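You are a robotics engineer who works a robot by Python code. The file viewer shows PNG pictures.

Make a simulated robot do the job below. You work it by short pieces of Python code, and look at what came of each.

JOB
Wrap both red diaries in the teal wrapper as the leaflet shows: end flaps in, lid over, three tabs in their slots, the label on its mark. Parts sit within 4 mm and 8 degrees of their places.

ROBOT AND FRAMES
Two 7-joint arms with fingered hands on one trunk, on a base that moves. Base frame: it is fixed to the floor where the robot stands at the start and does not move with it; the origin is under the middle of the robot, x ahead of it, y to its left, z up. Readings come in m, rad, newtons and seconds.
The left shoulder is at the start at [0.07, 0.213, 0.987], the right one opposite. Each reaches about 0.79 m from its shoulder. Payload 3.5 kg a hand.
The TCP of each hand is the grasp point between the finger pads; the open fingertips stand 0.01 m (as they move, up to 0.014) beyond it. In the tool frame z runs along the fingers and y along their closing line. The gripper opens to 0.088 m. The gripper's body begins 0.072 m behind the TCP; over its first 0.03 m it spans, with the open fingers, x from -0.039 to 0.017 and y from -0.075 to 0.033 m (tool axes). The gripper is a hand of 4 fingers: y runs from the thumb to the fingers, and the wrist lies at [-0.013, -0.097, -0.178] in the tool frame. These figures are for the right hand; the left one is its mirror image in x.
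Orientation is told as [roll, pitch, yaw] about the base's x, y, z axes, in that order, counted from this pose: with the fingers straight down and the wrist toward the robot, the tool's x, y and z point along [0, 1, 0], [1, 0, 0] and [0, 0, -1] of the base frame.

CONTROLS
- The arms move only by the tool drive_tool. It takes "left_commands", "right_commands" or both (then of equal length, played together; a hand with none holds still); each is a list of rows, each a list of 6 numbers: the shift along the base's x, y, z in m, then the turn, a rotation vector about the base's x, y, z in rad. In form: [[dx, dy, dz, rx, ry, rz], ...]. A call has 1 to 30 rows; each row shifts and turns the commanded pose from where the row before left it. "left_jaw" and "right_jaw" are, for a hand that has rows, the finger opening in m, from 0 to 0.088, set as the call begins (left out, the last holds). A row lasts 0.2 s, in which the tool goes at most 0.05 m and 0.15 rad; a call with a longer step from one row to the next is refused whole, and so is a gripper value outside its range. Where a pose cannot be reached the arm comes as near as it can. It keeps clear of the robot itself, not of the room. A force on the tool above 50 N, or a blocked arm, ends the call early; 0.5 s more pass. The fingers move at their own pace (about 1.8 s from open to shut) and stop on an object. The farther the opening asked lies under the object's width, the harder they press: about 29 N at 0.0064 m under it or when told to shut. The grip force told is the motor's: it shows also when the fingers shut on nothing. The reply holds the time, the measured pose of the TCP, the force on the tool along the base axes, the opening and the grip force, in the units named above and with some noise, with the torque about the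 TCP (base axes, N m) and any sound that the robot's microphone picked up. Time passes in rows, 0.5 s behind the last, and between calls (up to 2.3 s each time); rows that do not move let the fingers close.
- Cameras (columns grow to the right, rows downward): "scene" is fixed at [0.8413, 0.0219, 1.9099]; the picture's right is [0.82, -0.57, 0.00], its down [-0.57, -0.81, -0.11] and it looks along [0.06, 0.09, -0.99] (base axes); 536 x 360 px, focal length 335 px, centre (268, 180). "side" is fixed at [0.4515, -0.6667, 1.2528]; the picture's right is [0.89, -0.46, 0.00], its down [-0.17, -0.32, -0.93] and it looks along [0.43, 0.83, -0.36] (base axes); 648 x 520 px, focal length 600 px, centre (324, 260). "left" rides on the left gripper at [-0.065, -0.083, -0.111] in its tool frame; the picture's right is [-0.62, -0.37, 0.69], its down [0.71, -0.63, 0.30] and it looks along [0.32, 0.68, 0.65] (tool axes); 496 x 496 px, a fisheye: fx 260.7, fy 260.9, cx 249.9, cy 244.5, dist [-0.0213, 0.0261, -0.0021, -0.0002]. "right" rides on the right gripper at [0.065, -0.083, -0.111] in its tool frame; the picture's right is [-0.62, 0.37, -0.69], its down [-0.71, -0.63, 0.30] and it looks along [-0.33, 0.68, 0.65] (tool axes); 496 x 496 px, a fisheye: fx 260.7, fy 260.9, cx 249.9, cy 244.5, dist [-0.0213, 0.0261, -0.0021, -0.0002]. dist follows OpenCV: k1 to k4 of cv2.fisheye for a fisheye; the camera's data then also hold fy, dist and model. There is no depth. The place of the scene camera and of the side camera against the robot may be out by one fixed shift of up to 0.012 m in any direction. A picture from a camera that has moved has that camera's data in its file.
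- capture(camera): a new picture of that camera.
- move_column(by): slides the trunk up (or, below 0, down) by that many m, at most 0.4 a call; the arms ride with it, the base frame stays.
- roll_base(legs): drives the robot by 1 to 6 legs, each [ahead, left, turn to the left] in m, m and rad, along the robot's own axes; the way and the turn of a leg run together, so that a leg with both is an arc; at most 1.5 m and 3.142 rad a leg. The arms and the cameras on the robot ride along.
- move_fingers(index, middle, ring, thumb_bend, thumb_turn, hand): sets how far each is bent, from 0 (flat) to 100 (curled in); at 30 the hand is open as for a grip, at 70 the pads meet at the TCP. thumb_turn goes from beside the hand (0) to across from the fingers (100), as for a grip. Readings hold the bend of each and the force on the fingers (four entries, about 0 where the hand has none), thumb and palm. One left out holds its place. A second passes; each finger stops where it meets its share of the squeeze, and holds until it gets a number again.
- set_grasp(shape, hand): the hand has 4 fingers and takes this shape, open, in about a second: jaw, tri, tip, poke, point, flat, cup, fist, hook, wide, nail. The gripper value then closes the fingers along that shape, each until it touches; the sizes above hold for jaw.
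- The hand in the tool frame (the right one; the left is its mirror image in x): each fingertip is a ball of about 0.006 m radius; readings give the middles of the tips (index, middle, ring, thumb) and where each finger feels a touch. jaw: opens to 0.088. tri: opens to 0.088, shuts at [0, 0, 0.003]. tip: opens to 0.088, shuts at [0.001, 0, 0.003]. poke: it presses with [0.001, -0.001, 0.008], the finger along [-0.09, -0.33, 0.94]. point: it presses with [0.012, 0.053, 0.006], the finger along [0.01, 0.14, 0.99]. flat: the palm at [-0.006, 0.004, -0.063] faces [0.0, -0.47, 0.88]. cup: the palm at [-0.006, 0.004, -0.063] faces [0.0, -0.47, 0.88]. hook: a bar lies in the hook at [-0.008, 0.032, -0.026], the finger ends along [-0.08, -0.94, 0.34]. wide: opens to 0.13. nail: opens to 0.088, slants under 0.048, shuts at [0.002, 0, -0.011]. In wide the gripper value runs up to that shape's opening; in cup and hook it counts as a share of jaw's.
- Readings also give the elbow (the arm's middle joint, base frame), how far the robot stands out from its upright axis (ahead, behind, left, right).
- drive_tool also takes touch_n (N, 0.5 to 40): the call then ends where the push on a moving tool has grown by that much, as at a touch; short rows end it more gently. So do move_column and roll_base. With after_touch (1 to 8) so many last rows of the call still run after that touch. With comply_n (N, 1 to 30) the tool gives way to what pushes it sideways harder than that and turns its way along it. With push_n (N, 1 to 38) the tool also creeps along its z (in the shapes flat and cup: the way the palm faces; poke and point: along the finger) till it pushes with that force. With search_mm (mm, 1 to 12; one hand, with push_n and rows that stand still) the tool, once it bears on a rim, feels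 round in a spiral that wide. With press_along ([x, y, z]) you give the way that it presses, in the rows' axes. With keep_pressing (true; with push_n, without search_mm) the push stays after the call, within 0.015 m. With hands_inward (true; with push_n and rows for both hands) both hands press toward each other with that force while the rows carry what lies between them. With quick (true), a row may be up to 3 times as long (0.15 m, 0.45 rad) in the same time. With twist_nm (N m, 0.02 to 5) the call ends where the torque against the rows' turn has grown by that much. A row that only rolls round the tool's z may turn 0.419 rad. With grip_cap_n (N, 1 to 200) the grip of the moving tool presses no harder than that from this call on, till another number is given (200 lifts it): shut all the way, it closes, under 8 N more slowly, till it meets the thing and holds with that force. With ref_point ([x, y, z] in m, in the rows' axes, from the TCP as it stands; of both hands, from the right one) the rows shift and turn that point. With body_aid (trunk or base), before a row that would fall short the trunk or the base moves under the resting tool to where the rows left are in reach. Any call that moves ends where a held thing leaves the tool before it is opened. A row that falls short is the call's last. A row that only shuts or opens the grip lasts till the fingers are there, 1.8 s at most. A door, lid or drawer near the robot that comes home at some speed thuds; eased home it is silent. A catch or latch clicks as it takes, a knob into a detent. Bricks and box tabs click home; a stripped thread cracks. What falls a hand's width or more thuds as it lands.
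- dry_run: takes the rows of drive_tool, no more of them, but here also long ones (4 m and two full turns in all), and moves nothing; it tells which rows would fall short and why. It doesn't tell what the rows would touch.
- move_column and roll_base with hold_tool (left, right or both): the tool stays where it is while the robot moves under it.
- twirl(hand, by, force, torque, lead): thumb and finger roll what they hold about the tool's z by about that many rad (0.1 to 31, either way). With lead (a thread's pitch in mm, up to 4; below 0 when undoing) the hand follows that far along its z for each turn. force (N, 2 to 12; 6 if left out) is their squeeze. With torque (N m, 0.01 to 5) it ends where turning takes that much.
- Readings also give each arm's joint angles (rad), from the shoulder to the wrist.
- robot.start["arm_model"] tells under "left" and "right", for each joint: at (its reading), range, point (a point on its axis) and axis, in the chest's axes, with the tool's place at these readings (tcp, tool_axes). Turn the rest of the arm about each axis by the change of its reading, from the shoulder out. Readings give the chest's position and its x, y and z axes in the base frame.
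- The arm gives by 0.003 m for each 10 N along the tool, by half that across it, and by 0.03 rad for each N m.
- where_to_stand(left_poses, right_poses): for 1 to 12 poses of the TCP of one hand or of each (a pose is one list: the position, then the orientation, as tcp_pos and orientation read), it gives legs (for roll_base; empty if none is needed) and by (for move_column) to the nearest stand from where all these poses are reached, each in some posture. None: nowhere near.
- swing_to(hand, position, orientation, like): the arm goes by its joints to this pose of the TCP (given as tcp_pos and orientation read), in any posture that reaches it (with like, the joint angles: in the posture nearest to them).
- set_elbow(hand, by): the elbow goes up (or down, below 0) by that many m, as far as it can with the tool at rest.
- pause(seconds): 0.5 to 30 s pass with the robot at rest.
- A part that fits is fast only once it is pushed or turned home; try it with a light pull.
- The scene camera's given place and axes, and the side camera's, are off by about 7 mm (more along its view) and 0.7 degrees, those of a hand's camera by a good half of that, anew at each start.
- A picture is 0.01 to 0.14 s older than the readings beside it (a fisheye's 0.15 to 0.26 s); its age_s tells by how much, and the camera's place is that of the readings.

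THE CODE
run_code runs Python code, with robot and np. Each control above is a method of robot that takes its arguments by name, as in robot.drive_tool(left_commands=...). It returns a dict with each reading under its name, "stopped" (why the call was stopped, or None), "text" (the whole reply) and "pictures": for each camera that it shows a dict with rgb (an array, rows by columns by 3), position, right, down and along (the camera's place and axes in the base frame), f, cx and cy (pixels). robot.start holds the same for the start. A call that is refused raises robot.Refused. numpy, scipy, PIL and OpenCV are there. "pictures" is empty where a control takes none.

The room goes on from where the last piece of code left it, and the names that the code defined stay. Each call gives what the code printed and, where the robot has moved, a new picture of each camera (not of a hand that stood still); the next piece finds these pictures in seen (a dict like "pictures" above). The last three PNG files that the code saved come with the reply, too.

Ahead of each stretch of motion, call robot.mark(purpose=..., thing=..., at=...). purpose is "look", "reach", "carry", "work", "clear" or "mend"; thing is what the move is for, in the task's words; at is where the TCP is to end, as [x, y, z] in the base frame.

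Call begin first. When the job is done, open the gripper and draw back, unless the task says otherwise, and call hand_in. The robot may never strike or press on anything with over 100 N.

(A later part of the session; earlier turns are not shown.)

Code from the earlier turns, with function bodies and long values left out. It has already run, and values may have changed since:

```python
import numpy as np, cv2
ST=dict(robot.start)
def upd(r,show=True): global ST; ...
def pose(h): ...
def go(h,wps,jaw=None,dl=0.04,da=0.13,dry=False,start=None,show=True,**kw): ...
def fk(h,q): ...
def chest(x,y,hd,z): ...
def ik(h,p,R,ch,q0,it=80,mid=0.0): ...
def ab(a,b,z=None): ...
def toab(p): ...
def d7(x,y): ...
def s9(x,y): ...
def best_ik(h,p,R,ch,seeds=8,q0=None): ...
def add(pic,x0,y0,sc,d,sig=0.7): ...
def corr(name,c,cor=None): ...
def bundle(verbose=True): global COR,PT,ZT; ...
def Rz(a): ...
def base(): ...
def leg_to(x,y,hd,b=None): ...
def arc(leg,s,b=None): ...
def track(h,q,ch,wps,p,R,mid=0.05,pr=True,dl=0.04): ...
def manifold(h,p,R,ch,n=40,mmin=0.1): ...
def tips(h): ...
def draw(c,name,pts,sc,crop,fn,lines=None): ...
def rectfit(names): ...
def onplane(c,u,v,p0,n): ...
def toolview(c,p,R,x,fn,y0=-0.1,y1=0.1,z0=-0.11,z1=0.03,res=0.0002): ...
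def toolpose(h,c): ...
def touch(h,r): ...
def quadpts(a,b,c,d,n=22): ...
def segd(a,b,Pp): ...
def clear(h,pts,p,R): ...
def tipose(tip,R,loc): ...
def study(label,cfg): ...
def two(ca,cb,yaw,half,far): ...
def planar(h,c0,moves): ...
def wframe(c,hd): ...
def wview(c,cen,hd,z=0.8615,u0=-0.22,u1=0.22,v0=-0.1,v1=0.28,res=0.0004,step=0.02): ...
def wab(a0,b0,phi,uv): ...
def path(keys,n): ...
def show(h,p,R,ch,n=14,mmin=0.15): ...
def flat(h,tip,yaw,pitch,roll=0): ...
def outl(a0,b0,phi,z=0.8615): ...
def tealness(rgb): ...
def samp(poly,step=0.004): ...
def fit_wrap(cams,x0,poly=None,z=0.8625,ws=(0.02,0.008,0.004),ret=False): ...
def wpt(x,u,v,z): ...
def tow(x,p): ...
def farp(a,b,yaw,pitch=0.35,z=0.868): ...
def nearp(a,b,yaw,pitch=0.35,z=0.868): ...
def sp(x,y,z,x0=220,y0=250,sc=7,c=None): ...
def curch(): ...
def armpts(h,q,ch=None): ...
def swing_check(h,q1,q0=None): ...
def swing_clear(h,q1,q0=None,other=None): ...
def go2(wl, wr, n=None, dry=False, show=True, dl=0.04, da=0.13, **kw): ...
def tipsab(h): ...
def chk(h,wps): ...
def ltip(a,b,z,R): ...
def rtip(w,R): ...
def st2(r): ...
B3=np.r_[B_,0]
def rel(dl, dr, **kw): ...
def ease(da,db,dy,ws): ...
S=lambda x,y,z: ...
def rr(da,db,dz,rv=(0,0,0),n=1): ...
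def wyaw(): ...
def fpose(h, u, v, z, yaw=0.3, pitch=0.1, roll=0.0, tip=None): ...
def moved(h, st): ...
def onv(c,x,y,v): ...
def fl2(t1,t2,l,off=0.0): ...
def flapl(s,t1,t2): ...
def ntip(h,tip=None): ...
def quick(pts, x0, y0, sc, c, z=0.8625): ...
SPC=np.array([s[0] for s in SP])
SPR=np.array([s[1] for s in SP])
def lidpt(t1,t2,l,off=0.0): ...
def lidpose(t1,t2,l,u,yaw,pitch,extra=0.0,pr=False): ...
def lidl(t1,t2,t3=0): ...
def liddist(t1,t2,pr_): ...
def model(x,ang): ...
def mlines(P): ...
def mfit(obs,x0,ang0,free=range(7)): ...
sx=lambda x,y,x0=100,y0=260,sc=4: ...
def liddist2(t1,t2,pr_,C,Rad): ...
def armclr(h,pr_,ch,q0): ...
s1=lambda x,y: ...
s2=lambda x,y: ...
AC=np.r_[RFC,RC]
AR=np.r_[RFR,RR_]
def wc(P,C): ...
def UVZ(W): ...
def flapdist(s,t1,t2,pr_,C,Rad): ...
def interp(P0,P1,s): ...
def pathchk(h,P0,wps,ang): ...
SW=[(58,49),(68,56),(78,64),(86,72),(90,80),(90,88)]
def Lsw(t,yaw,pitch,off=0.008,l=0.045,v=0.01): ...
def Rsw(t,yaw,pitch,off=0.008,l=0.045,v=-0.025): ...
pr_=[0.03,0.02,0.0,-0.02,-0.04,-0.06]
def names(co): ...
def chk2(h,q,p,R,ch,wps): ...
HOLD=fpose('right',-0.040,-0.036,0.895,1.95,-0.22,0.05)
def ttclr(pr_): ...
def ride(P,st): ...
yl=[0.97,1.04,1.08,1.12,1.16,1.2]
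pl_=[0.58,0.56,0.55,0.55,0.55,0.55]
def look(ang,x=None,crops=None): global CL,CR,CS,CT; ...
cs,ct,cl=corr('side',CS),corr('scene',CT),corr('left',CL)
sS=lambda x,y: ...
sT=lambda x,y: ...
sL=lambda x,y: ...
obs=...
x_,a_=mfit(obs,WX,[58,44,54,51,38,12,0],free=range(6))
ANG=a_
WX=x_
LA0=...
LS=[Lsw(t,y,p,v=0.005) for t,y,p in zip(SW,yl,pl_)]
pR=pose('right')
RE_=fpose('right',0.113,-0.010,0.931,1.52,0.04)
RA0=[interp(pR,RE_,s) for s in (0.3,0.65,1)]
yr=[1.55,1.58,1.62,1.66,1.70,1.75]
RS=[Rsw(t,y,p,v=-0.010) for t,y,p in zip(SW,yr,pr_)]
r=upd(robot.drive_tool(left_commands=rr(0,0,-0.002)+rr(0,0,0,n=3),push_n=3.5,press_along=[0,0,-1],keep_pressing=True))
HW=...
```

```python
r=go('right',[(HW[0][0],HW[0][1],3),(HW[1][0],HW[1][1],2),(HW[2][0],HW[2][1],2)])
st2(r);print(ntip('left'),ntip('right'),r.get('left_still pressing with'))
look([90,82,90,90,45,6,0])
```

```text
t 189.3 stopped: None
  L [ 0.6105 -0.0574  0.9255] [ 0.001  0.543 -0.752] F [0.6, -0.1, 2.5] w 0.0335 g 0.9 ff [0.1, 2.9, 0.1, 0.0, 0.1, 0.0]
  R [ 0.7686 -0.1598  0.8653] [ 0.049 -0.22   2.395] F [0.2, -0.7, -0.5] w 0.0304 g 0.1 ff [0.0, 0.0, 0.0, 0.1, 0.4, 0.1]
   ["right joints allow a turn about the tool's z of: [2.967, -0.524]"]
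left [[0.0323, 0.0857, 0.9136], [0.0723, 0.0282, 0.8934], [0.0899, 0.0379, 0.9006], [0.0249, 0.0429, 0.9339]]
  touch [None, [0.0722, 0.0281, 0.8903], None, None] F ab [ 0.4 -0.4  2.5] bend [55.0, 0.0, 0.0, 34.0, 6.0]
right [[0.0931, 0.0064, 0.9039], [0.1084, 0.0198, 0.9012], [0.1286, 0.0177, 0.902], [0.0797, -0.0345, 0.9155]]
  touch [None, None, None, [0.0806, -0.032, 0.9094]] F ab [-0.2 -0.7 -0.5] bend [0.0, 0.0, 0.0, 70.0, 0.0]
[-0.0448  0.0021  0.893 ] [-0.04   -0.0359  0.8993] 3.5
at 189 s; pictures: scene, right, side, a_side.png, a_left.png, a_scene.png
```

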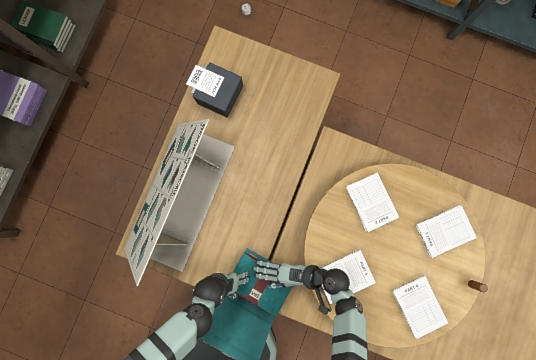

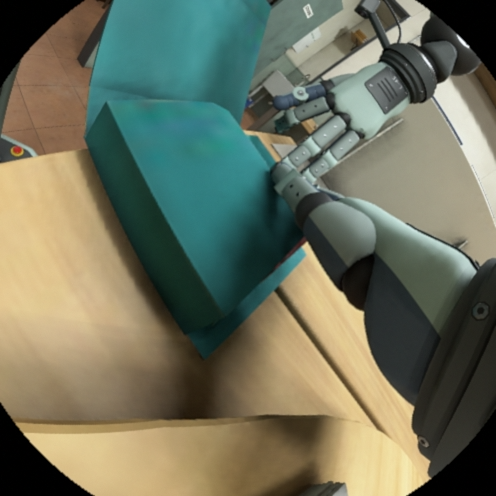

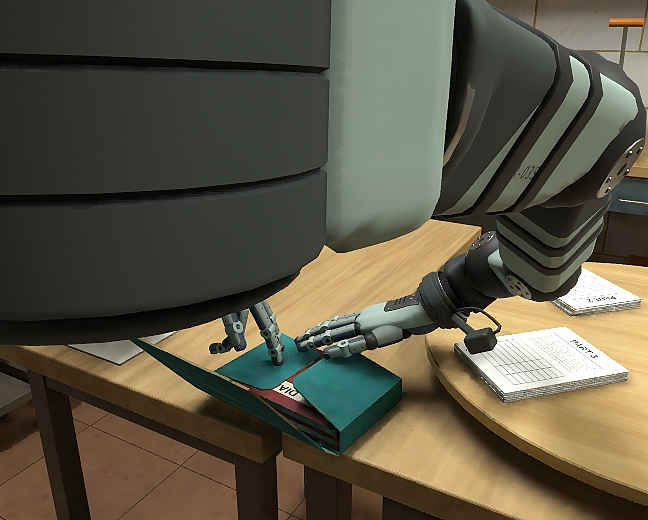

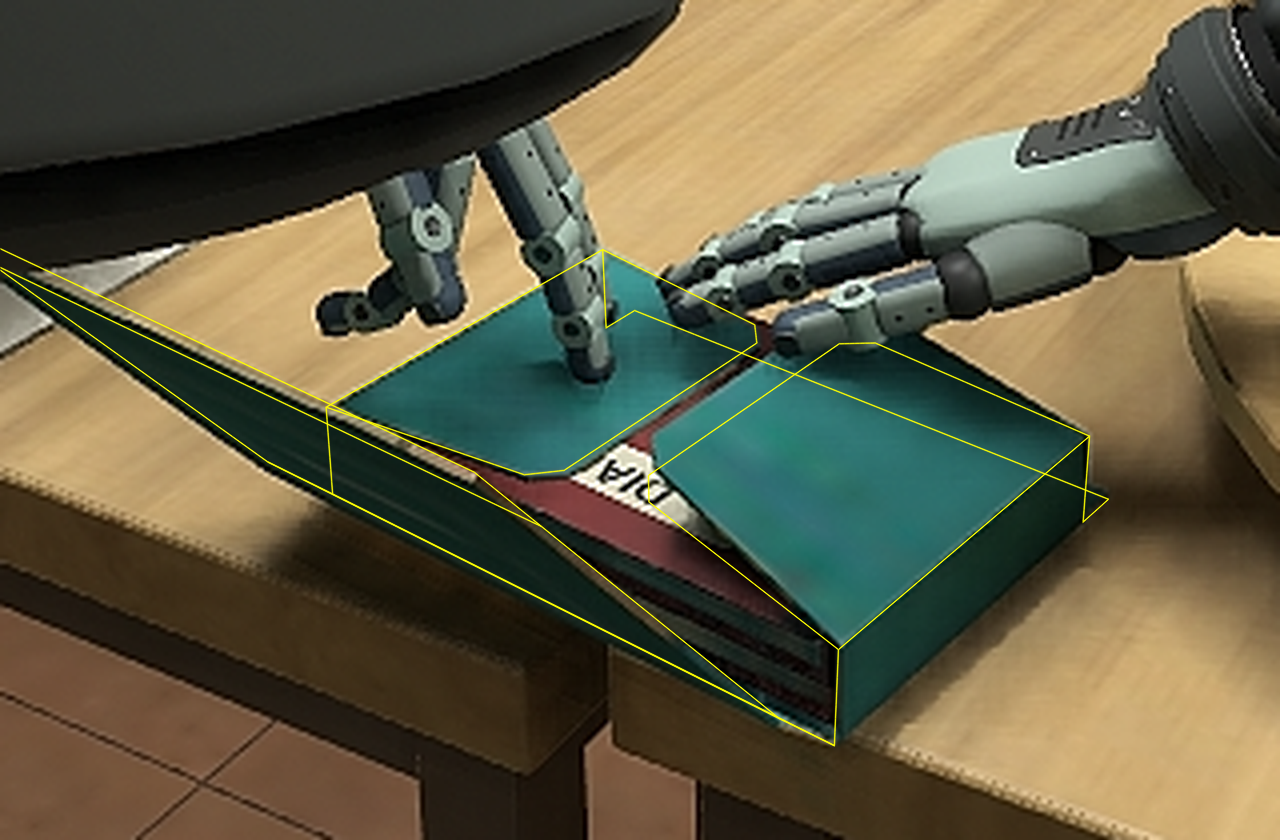

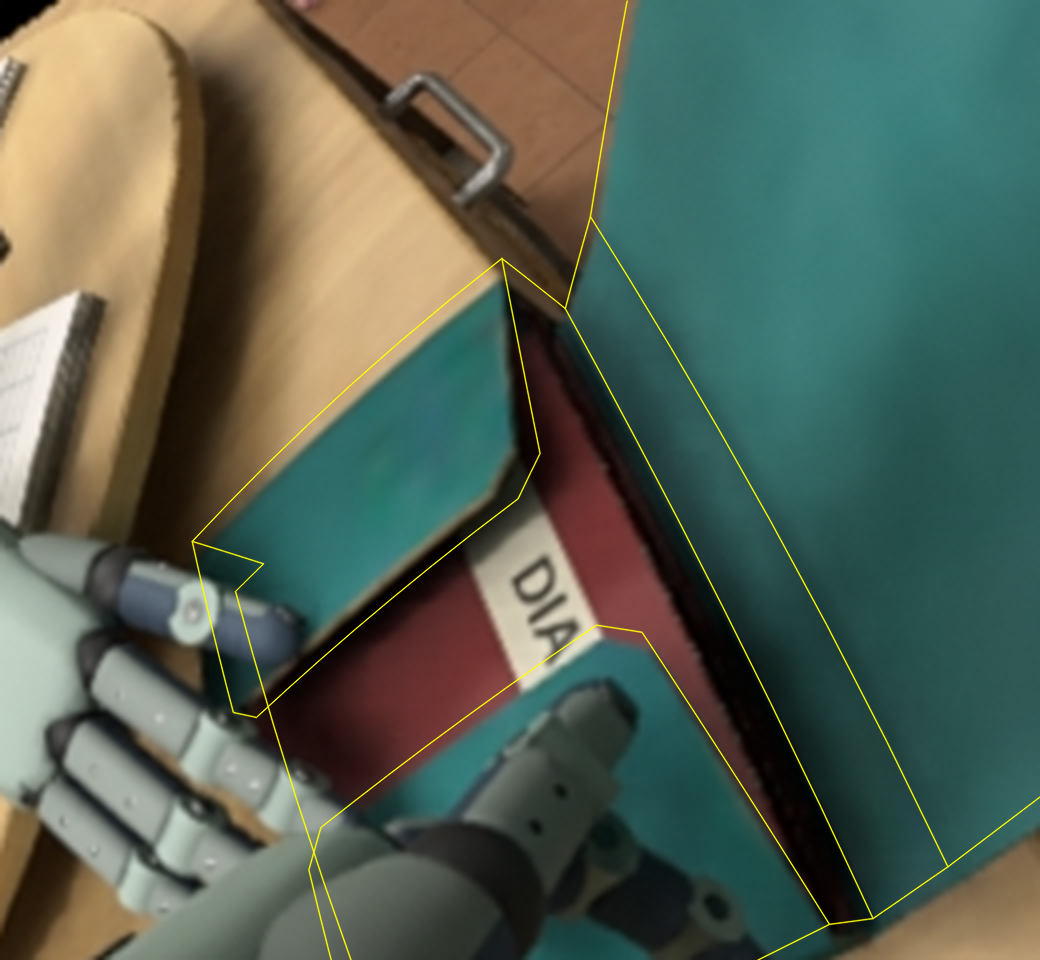

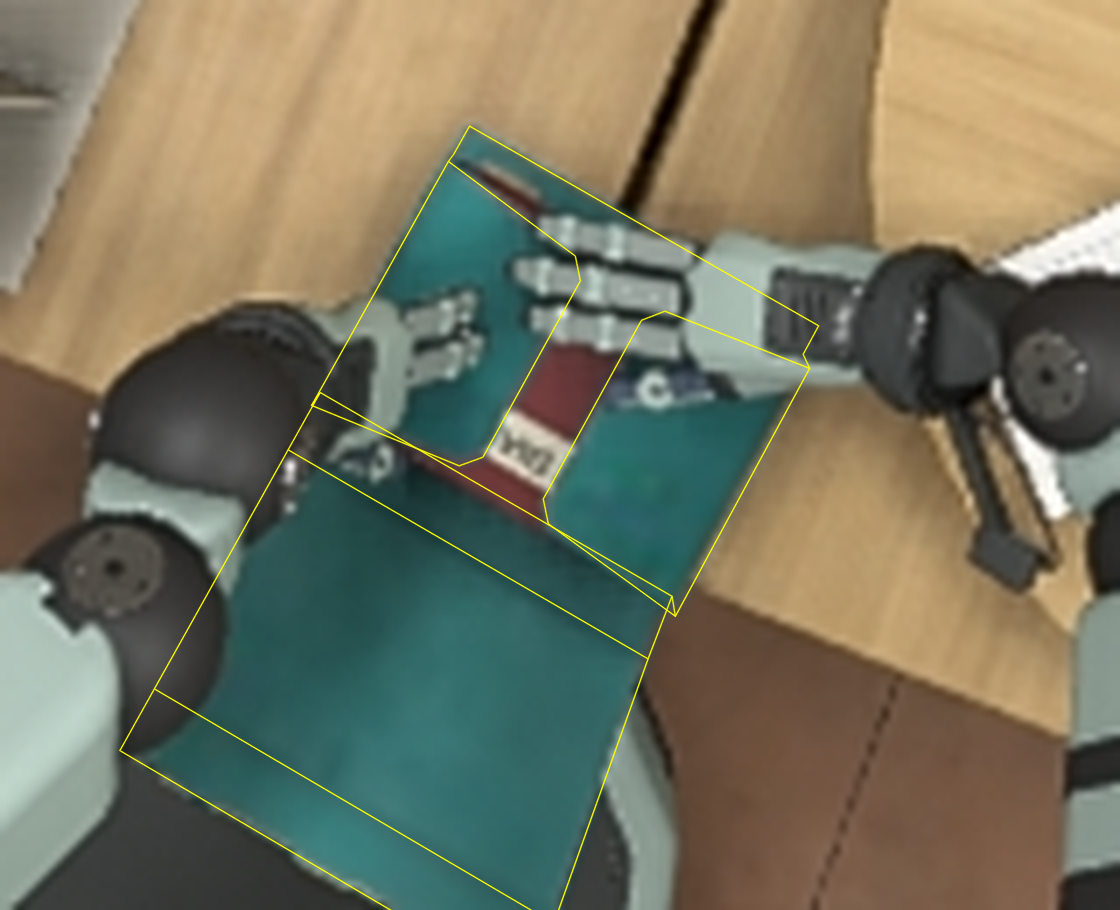

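```python
r=upd(robot.drive_tool(right_commands=rr(0,0,-0.006,n=2)+rr(0,0,0,n=4),push_n=6,press_along=[0,0,-1],keep_pressing=True))
st2(r);print(ntip('left'),ntip('right'),r.get('left_still pressing with'),r.get('right_still pressing with'),ST['chest position'],ttclr(pose('right')))
print(ST['left_joint angles'],ST['right_joint angles']); print(SPC,SPR)
```

```text
t 191.0 stopped: None
  L [ 0.6109 -0.0574  0.9252] [ 0.004  0.541 -0.752] F [-0.5, 0.2, 3.5] w 0.0335 g 1.8 ff [0.1, 3.6, 0.1, 0.1, 0.0, 0.0]
  R [ 0.7673 -0.1574  0.8537] [ 0.045 -0.231  2.396] F [-1.2, 0.0, 5.9] w 0.0305 g 2.4 ff [0.5, 3.2, 0.8, 0.0, 0.5, 0.0]
   ["right joints allow a turn about the tool's z of: [2.967, -0.349]"]
left [[0.0326, 0.0855, 0.9133], [0.0726, 0.0279, 0.8933], [0.0902, 0.0375, 0.9005], [0.0251, 0.0427, 0.9336]]
  touch [None, [0.0739, 0.0273, 0.8899], None, None] F ab [-0.3  0.4  3.5] bend [55.0, 0.0, 0.0, 34.0, 6.0]
right [[0.0933, 0.0087, 0.8931], [0.1093, 0.0238, 0.8929], [0.1288, 0.02, 0.8914], [0.0799, -0.0324, 0.9042]]
  touch [[0.0925, 0.0088, 0.8882], [0.1096, 0.024, 0.8882], [0.1254, 0.0207, 0.8882], [0.081, -0.0308, 0.8984]] F ab [-1.   0.7  5.9] bend [0.0, 0.0, 0.0, 70.0, 0.0]
[-0.0446  0.0018  0.8929] [-0.0423 -0.0357  0.8886] 3.5 6 [0.2619, -0.4293, 1.2387] (np.float64(0.007), np.int64(15))
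[1.909, -0.251, 0.565, 1.173, 0.457, -0.66, -1.466] [1.421, 0.471, 0.51, 0.775, -0.632, -1.018, -1.51]
[[ 0.0088  0.089  -0.0164]
 [ 0.0088  0.0785 -0.0265]
 [ 0.008   0.058  -0.043 ]
 [ 0.006   0.02   -0.068 ]
 [ 0.0276  0.0822 -0.0204]
 [ 0.0276  0.0717 -0.0305]
 [ 0.0268  0.0512 -0.047 ]
 [-0.034   0.047  -0.0385]
 [-0.036   0.027  -0.052 ]] [0.007  0.0083 0.0095 0.012  0.007  0.0083 0.0095 0.009  0.011 ]
at 191 s; pictures: scene, right, side
```

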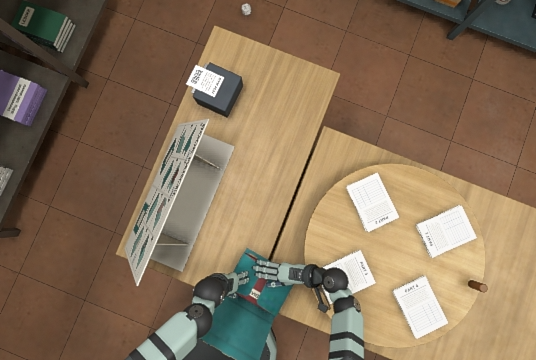

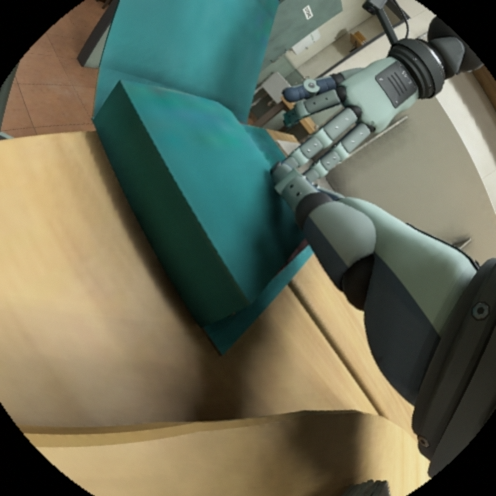

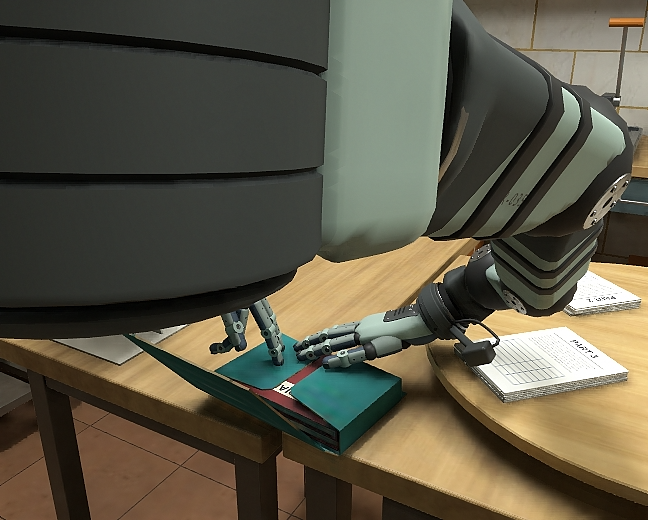

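```python
ANG=np.array([90,83,90,90,45,6,0.])
pL=pose('left')
LB=[(pL[0]+np.array([0,0,0.014])+0.008*B3,pL[1]),fpose('left',0.105,0.025,0.922,0.8,0.58),fpose('left',0.136,0.075,0.92,0.62,0.48),fpose('left',0.135,0.135,0.92,0.72,0.2),fpose('left',0.095,0.16,0.925,0.8,0.02),lidpose(45,6,0.085,0.005,0.8,-0.03,extra=0.014,pr=True)]
pathchk('left',pL,LB,ANG)
qn=chk2('left',np.array(ST['left_joint angles']),*pL,curch(),LB)
SCH=[(47,7),(54,11),(65,19),(77,28),(87,36),(90,45),(90,53)]
YW=[0.8,0.8,0.78,0.75,0.72,0.7,0.7];PI=[-0.03,0,0.03,0.06,0.1,0.15,0.2]
LP=[lidpose(*t,0.085,0.005,y,p,pr=True) for t,y,p in zip(SCH,YW,PI)]
chk2('left',qn,*LB[-1],curch(),LP)
for b in (42,38,35,32): print(b,liddist2(90,90-b,pose('right'),AC,AR))
go('left',LB+LP,dry=True,dl=0.049,da=0.145)
```

```text
(45, 6) tip v 0.161 z 0.929 off 0.033 sphere 5
  lid 0.040 Lflap -0.002 Rflap 0.053 low 0.900
  lid 0.047 Lflap 0.012 Rflap 0.065 low 0.915
  lid 0.023 Lflap 0.030 Rflap 0.118 low 0.914
  lid 0.020 Lflap 0.053 Rflap 0.147 low 0.909
  lid 0.027 Lflap 0.087 Rflap 0.147 low 0.903
  lid 0.015 Lflap 0.093 Rflap 0.102 low 0.904
 err 0.0000 [ 1.94 -0.23  0.57  1.19  0.46 -0.68 -1.48] clr 0.088 wr-sh 0.515 elbow [-0.153  0.2    1.32 ]
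 err 0.0000 [ 2.04 -0.06  0.66  1.45  0.6  -0.54 -1.17] clr 0.063 wr-sh 0.471 elbow [-0.166  0.245  1.352]
 err 0.0001 [ 2.1   0.2   0.69  1.83  0.57 -0.24 -1.  ] clr 0.042 wr-sh 0.399 elbow [-0.192  0.317  1.367]
 err 0.0000 [ 2.08  0.55  0.56  2.18  0.32  0.13 -1.31] clr 0.102 wr-sh 0.324 elbow [-0.241  0.407  1.344]
 err 0.0000 [ 1.97  0.66  0.54  2.28  0.13  0.27 -1.55] clr 0.144 wr-sh 0.299 elbow [-0.255  0.435  1.31 ]
 err 0.0000 [ 1.85  0.41  0.7   2.32  0.13  0.53 -1.36] clr 0.165 wr-sh 0.287 elbow [-0.198  0.378  1.294]
(47, 7) tip v 0.146 z 0.942 off 0.019 sphere 5
(54, 11) tip v 0.130 z 0.957 off 0.018 sphere 4
(65, 19) tip v 0.098 z 0.973 off 0.017 sphere 4
(77, 28) tip v 0.058 z 0.978 off 0.014 sphere 4
(87, 36) tip v 0.024 z 0.970 off 0.011 sphere 4
(90, 45) tip v 0.006 z 0.960 off 0.009 sphere 4
(90, 53) tip v -0.004 z 0.950 off 0.008 sphere 4
 err 0.0000 [ 1.9   0.4   0.72  2.3   0.16  0.47 -1.29] clr 0.156 wr-sh 0.293 elbow [-0.199  0.373  1.309]
 err 0.0000 [ 1.97  0.36  0.76  2.27  0.23  0.38 -1.19] clr 0.147 wr-sh 0.302 elbow [-0.199  0.361  1.331]
 err 0.0000 [ 2.04  0.3   0.8   2.17  0.29  0.25 -1.08] clr 0.131 wr-sh 0.325 elbow [-0.197  0.345  1.351]
 err 0.0000 [ 2.05  0.23  0.84  2.02  0.34  0.14 -1.02] clr 0.113 wr-sh 0.361 elbow [-0.19   0.325  1.355]
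 err 0.0000 [ 2.02  0.15  0.85  1.86  0.37  0.04 -0.99] clr 0.102 wr-sh 0.396 elbow [-0.178  0.303  1.349]
 err 0.0000 [ 2.    0.08  0.85  1.74  0.41 -0.04 -0.96] clr 0.099 wr-sh 0.420 elbow [-0.17   0.284  1.344]
 err 0.0000 [ 1.98  0.03  0.84  1.65  0.44 -0.11 -0.96] clr 0.100 wr-sh 0.438 elbow [-0.165  0.268  1.339]
42 (np.float64(0.025936327466788082), np.int64(13))
38 (np.float64(0.017246471970037064), np.int64(14))
35 (np.float64(0.010802804649942419), np.int64(13))
32 (np.float64(0.004140145323860995), np.int64(13))
20 every row is in reach
left fingertips at the last pose, as now bent (base frame): [[0.627, -0.15, 0.947], [0.7, -0.142, 0.949], [0.698, -0.122, 0.953], [0.653, -0.174, 0.979]]
at 191 s; pictures: scene, side
```

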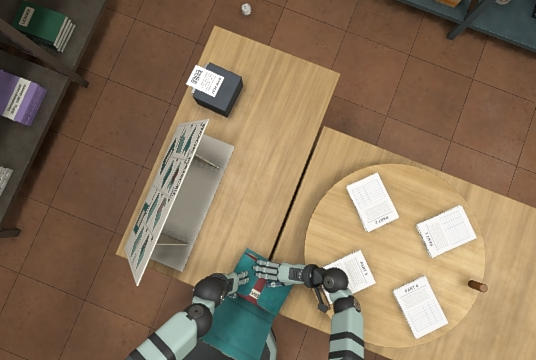

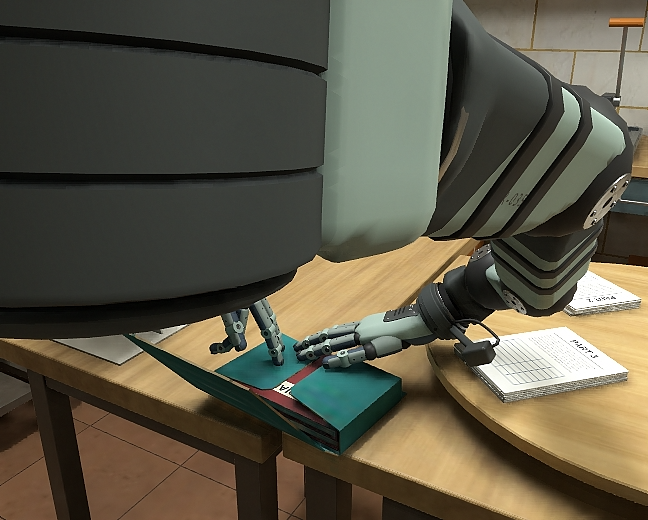

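```python
robot.mark(purpose='reach',thing='lid of the wrapper',at=[float(x) for x in LB[-1][0]])
r=go('left',[(w[0],w[1],k) for w,k in zip(LB,[1,4,3,3,2,3])])
print(ntip('left'),ntip('right'),r.get('right_still pressing with'))
if not r['stopped']:
    robot.mark(purpose='work',thing='back wall up and lid over',at=[float(x) for x in LP[-1][0]])
    r=go('left',[(w[0],w[1],k) for w,k in zip(LP,[2,2,2,2,2,2,2])])
    st2(r);print(ntip('left'),ntip('right'),r.get('right_still pressing with'))
look([90,83,90,90,90,53,0])
```

```text
t 195.7 stopped: None
  L [ 0.4641 -0.1914  0.9091] [-0.003 -0.022 -0.357] F [-0.6, 1.2, 0.1] w 0.0335 g 0.0 ff [0.0, 0.0, 0.0, 0.1, 0.0, 0.1]
  R [ 0.7685 -0.1572  0.8521] [ 0.045 -0.236  2.392] F [1.2, 0.0, 5.9] w 0.0304 g 3.4 ff [3.8, 0.0, 2.6, 0.1, 0.5, 0.0]
   ["left joints allow a turn about the tool's z of: [2.269, -0.349]"]
[-0.0039  0.1629  0.9265] [-0.0419 -0.0373  0.8875] 6
t 199.2 stopped: stopped in row 14 (right hand): the held thing left the tool; the commanded pose is now the measured one
  L [ 0.6088 -0.1262  0.9537] [-0.004  0.186 -0.269] F [-0.4, 0.7, 1.3] w 0.0335 g 0.5 ff [0.0, 0.0, 0.6, 0.0, 0.0, 0.0]
  R [ 0.7684 -0.1582  0.8505] [ 0.047 -0.231  2.394] F [1.2, -0.2, 3.4] w 0.0323 g 1.9 ff [0.0, 3.0, 0.0, 0.0, 0.6, 0.0]
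   ["left joints allow a turn about the tool's z of: [1.745, -1.222]", 'stopped in row 14 (right hand): the held thing left the tool; the commanded pose is now the measured one']
left [[0.0074, 0.0244, 0.9498], [0.0708, -0.0094, 0.9524], [0.0803, 0.0074, 0.9573], [0.0146, -0.0097, 0.9828]]
  touch [None, None, [0.0877, 0.0049, 0.9568], None] F ab [0.  0.8 1.3] bend [55.0, 0.0, 0.0, 34.0, 6.0]
right [[0.0951, 0.011, 0.8948], [0.1093, 0.0248, 0.8914], [0.1331, 0.02, 0.8907], [0.0805, -0.0336, 0.9011]]
  touch [None, [0.1101, 0.024, 0.887], None, [0.0795, -0.0316, 0.8953]] F ab [ 0.9 -0.8  3.4] bend [0.0, 0.0, 0.0, 70.0, 0.0]
[-0.0062 -0.0018  0.9525] [-0.0412 -0.0366  0.8854] 6
at 199 s; pictures: scene, left, side, a_side.png, a_left.png, a_scene.png
```

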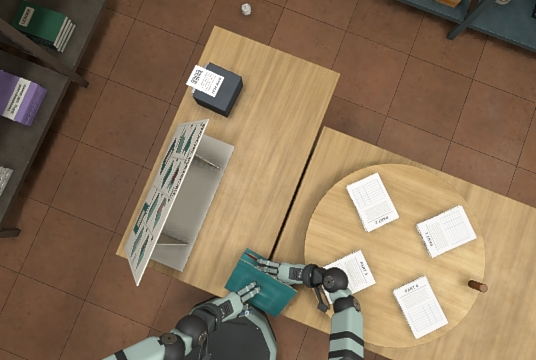

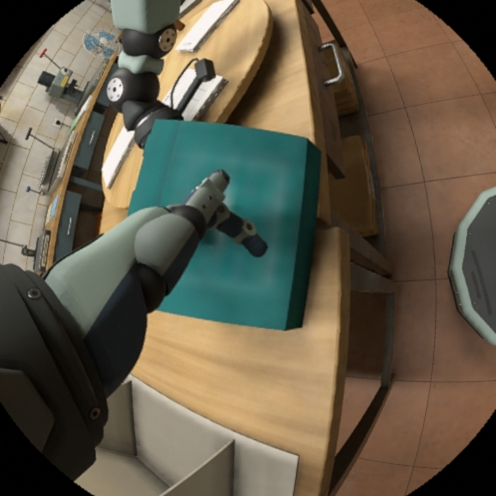

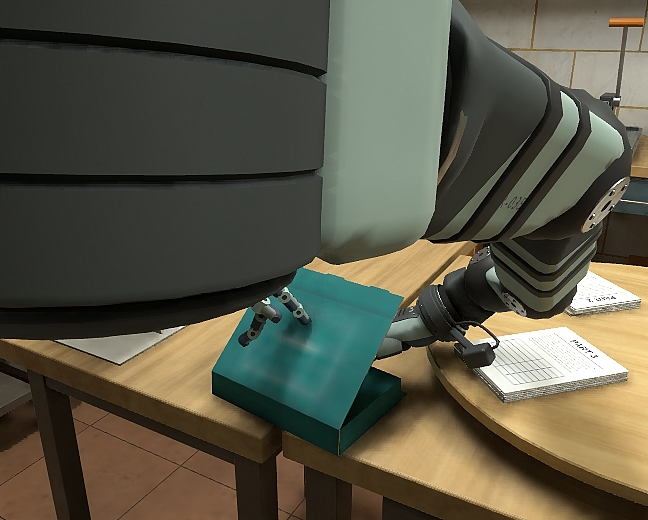

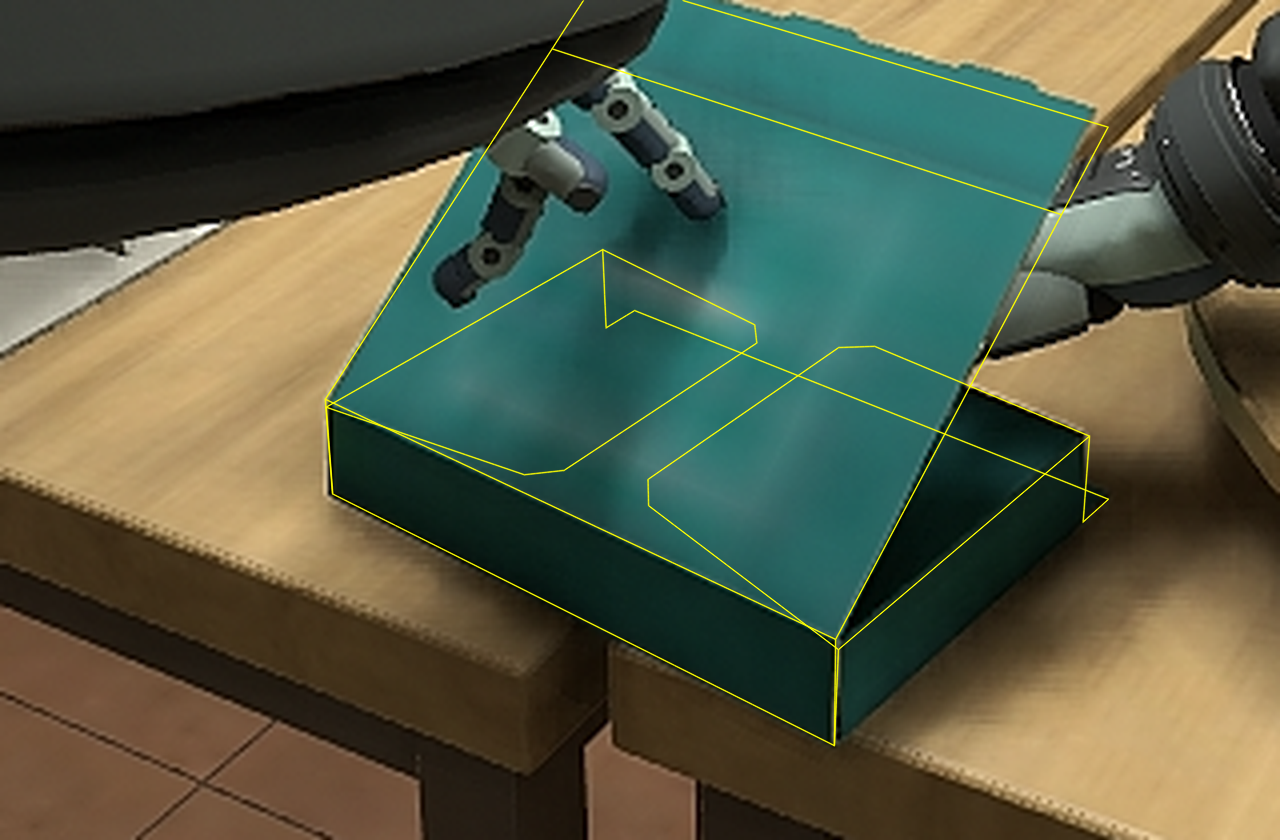

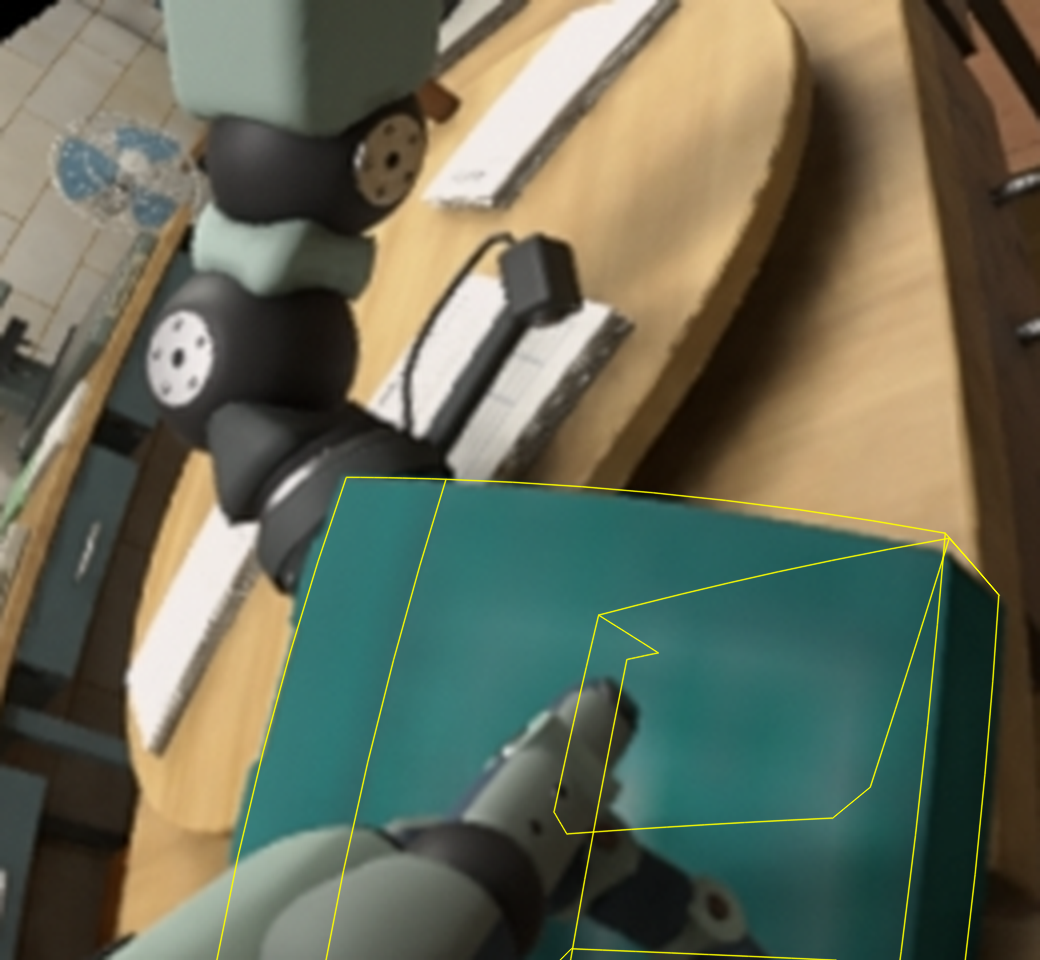

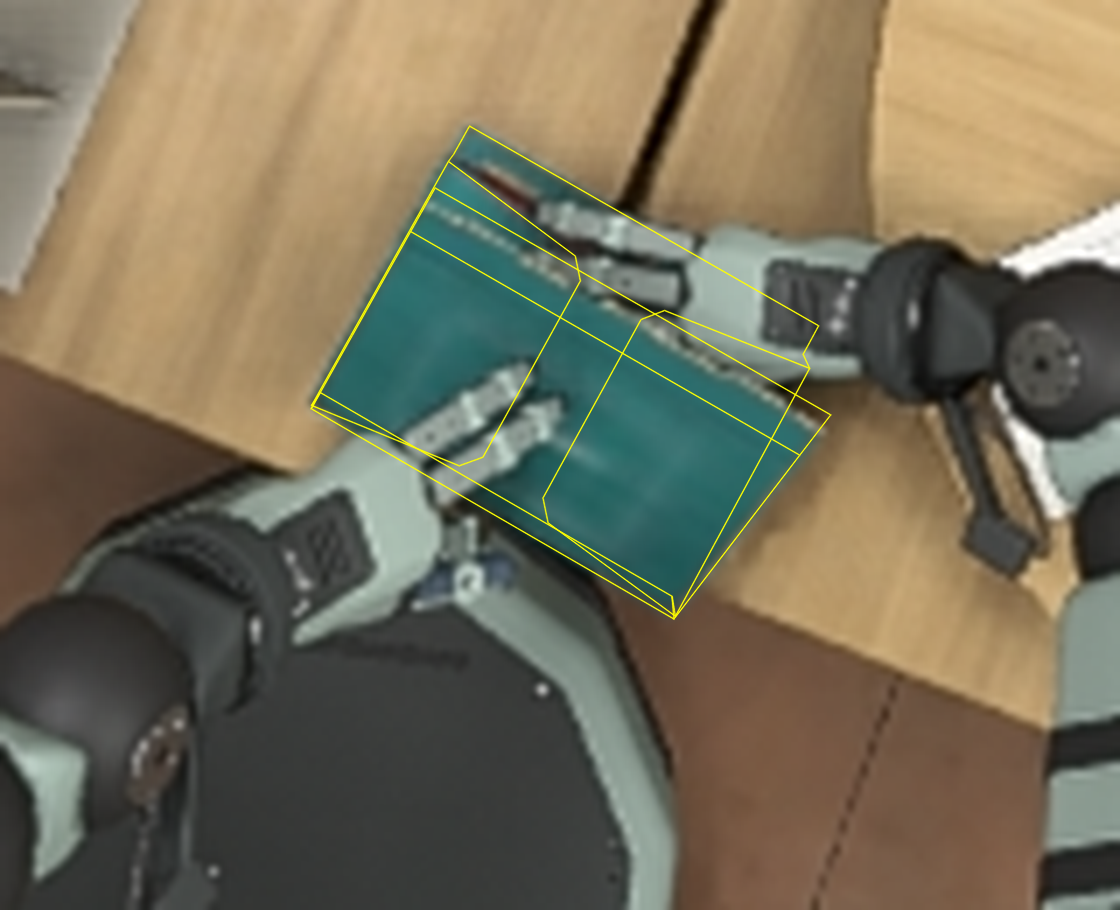

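```python
robot.mark(purpose='work',thing='lid over, thumb behind the back wall',at=[float(x) for x in fpose('left',0.005,-0.028,0.903,0.15,0.0)[0]])
r=upd(robot.move_fingers(hand='left',index=0,thumb_turn=100,thumb_bend=60))
st2(r);print(ST['left_fingertips'],ntip('left'),ntip('right'),r.get('right_still pressing with'),ttclr(pose('right')))
```

```text
t 200.5 stopped: None
  L [ 0.6087 -0.1263  0.954 ] [-0.002  0.184 -0.265] F [-0.6, 0.1, 1.1] w 0.0724 g 0.5 ff [0.0, 0.0, 0.8, 0.1, 0.0, 0.0]
  R [ 0.7673 -0.1586  0.8531] [ 0.04  -0.238  2.397] F [-0.7, 0.1, 5.5] w 0.0312 g 2.9 ff [0.5, 0.0, 5.0, 0.0, 0.6, 0.0]
left [[0.0456, -0.0068, 0.953], [0.0709, -0.0092, 0.9529], [0.0803, 0.0077, 0.9578], [-0.0369, 0.0131, 0.9735]]
  touch [None, None, [0.0884, 0.0053, 0.9567], None] F ab [-0.4  0.4  1.1] bend [12.0, 0.0, 0.0, 73.0, 32.0]
right [[0.0931, 0.0091, 0.8937], [0.1104, 0.0257, 0.8996], [0.1305, 0.0199, 0.8904], [0.0791, -0.0338, 0.9037]]
  touch [[0.0916, 0.0093, 0.8903], None, [0.1307, 0.0188, 0.8873], [0.0789, -0.0323, 0.8974]] F ab [-0.5  0.5  5.5] bend [0.0, 0.0, 0.0, 70.0, 0.0]
[[-0.0088, 0.0709, -0.0122], [0.0085, 0.0892, -0.0155], [0.0267, 0.082, -0.0192], [-0.0574, -0.0012, -0.0195]] [-0.0064 -0.0018  0.953 ] [-0.041  -0.0352  0.8887] 6 (np.float64(0.006), np.int64(15))
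at 201 s; pictures: scene, left, side
```

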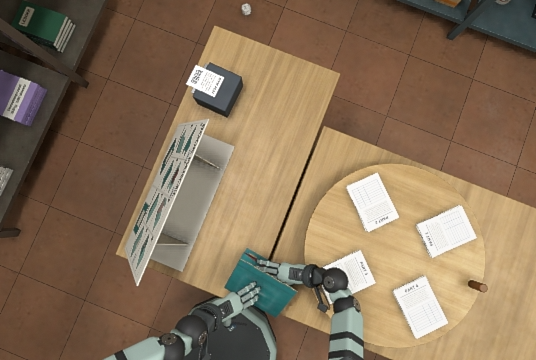

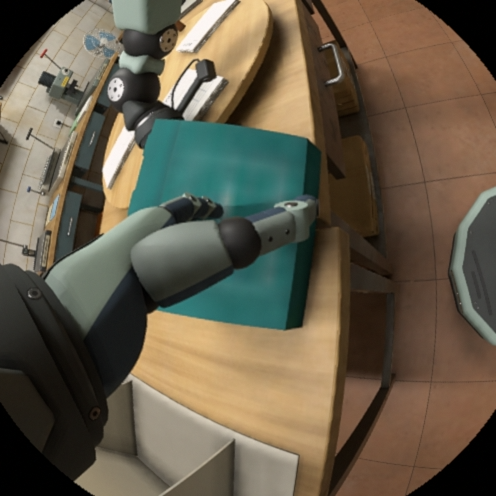

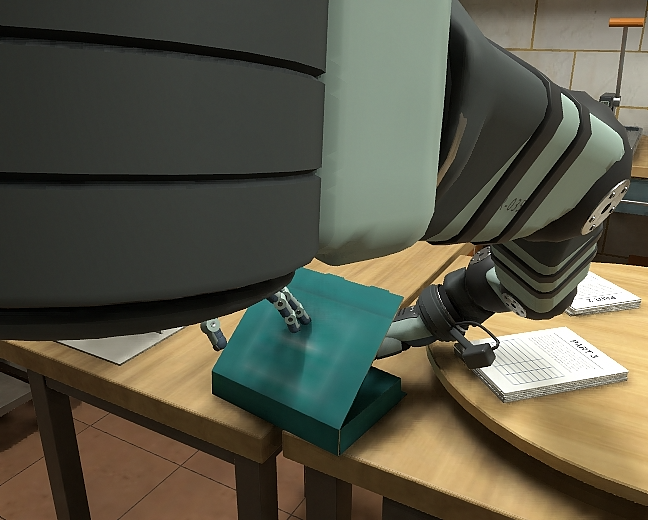

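```python
RO=[fpose('right',-0.038,-0.039,0.896,1.95,-0.22,0.05),fpose('right',-0.005,-0.044,0.902,1.92,-0.20,0.05),fpose('right',0.035,-0.047,0.908,1.85,-0.15,0.04),fpose('right',0.078,-0.047,0.917,1.74,-0.08,0.02),fpose('right',0.118,-0.045,0.928,1.6,0.0,0.0)]
for w in RO:
    print(ttclr(w),[b for b in range(0,42,2) if all(liddist2(90,90-bb,w,AC,AR)[0]>0.006 for bb in range(b,44,2))][0])
chk2('right',np.array(ST['right_joint angles']),*pose('right'),curch(),RO)
for t2,y,p in [(53,0.7,0.2),(56,0.65,0.19),(58,0.55,0.17),(62,0.45,0.15),(66,0.35,0.12),(72,0.25,0.1),(80,0.18,0.05),(87,0.15,0.02)]:
    w=lidpose(90,t2,0.085,0.005,y,p,pr=True);th=w[0]+w[1]@np.array([0,-0.017,0.003]);print('   thumb',UVZ([th])[0].round(4))
```

```text
(np.float64(0.017), np.int64(15)) 36
(np.float64(0.014), np.int64(13)) 34
(np.float64(0.025), np.int64(12)) 34
(np.float64(0.022), np.int64(8)) 26
(np.float64(0.013), np.int64(7)) 0
 err 0.0002 [ 1.44  0.48  0.5   0.78 -0.62 -1.03 -1.5 ] clr 0.257 wr-sh 0.556 elbow [-0.049 -0.255  1.178]
 err 0.0000 [ 1.52  0.54  0.41  0.87 -0.65 -0.99 -1.5 ] clr 0.290 wr-sh 0.546 elbow [-0.05  -0.276  1.198]
 err 0.0000 [ 1.67  0.61  0.23  1.07 -0.67 -0.87 -1.52] clr 0.330 wr-sh 0.525 elbow [-0.054 -0.298  1.235]
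 err 0.0000 [ 1.88  0.65  0.01  1.32 -0.63 -0.71 -1.57] clr 0.372 wr-sh 0.492 elbow [-0.065 -0.317  1.282]
 err 0.0000 [ 2.09  0.67 -0.19  1.55 -0.56 -0.56 -1.6 ] clr 0.410 wr-sh 0.455 elbow [-0.082 -0.33   1.327]
(90, 53) tip v -0.004 z 0.950 off 0.008 sphere 4
   thumb [-0.0672  0.0839  0.9532]
(90, 56) tip v -0.007 z 0.947 off 0.007 sphere 0
   thumb [-0.0627  0.0838  0.9484]
(90, 58) tip v -0.009 z 0.944 off 0.007 sphere 0
   thumb [-0.0534  0.0873  0.9439]
(90, 62) tip v -0.012 z 0.939 off 0.007 sphere 0
   thumb [-0.0436  0.0882  0.9368]
(90, 66) tip v -0.015 z 0.934 off 0.007 sphere 0
   thumb [-0.0333  0.0883  0.9284]
(90, 72) tip v -0.019 z 0.926 off 0.007 sphere 0
   thumb [-0.0228  0.0866  0.9182]
(90, 80) tip v -0.023 z 0.915 off 0.007 sphere 0
   thumb [-0.0153  0.0832  0.9014]
(90, 87) tip v -0.025 z 0.904 off 0.007 sphere 0
   thumb [-0.012   0.081   0.8879]
at 201 s; pictures: none, as the robot has not moved
```

```python
def lp(t2,l,y,p,u=0.005,extra=0): return lidpose(90,t2,l,u,y,p,extra)
LQ=[lp(55,0.086,0.66,0.19),lp(56,0.087,0.6,0.18),lp(57,0.088,0.53,0.17),lp(62,0.090,0.44,0.15),lp(71,0.092,0.32,0.11)]
robot.mark(purpose='work',thing='lid over the end flaps, right hand slides out',at=[float(x) for x in LQ[-1][0]])
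r=go2(LQ,RO,n=[2,2,2,2,2])
st2(r);print(ST['left_fingertips'],ntip('left'),ntip('right'),UVZ(tips('left')).round(4))
look([90,85,90,85,90,70,0])
CRc=corr('right',CR);draw(CR,'right',None,3,(40,20,400,380),'/tmp/a_right.png',mlines(model(WX,[90,85,90,85,90,70,0])))
```

```text
t 201.6 stopped: stopped in row 2 (right hand): the held thing left the tool; the commanded pose is now the measured one
  L [ 0.609  -0.1267  0.954 ] [-0.002  0.184 -0.264] F [-1.5, 0.1, -0.1] w 0.0915 g 0.4 ff [0.1, 0.1, 0.6, 0.0, 0.0, 0.0]
  R [ 0.768  -0.1568  0.8545] [ 0.036 -0.25   2.4  ] F [-1.6, 0.3, 4.2] w 0.03 g 2.3 ff [0.0, 3.9, 0.0, 0.1, 0.0, 0.1]
   ["left joints allow a turn about the tool's z of: [1.745, -1.222]", "right joints allow a turn about the tool's z of: [3.316, -0.349]", 'stopped in row 2 (right hand): the held thing left the tool; the commanded pose is now the measured one']
left [[0.0528, -0.0172, 0.959], [0.071, -0.0096, 0.9529], [0.0819, 0.0085, 0.958], [-0.0448, 0.0267, 0.9695]]
  touch [None, None, [0.0873, 0.0059, 0.9578], None] F ab [-1.2  0.9 -0.1] bend [0.0, 0.0, 0.0, 40.0, 35.0]
right [[0.0937, 0.0084, 0.8949], [0.1099, 0.0221, 0.8908], [0.1302, 0.0224, 0.8985], [0.0806, -0.0334, 0.9054]]
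  touch [None, [0.1104, 0.0231, 0.8874], None, None] F ab [-1.2  1.1  4.2] bend [0.0, 0.0, 0.0, 70.0, 0.0]
[[-0.0101, 0.0818, -0.0203], [0.0085, 0.0892, -0.0155], [0.0287, 0.0821, -0.0194], [-0.054, -0.0161, -0.0127]] [-0.006 -0.002  0.953] [-0.0418 -0.0364  0.8911] [[ 0.0048  0.0147  0.959 ]
 [-0.0052 -0.0022  0.9529]
 [-0.0247 -0.0106  0.958 ]
 [-0.0251  0.1175  0.9695]]
at 202 s; pictures: scene, left, side, a_left.png, a_scene.png, a_right.png
```

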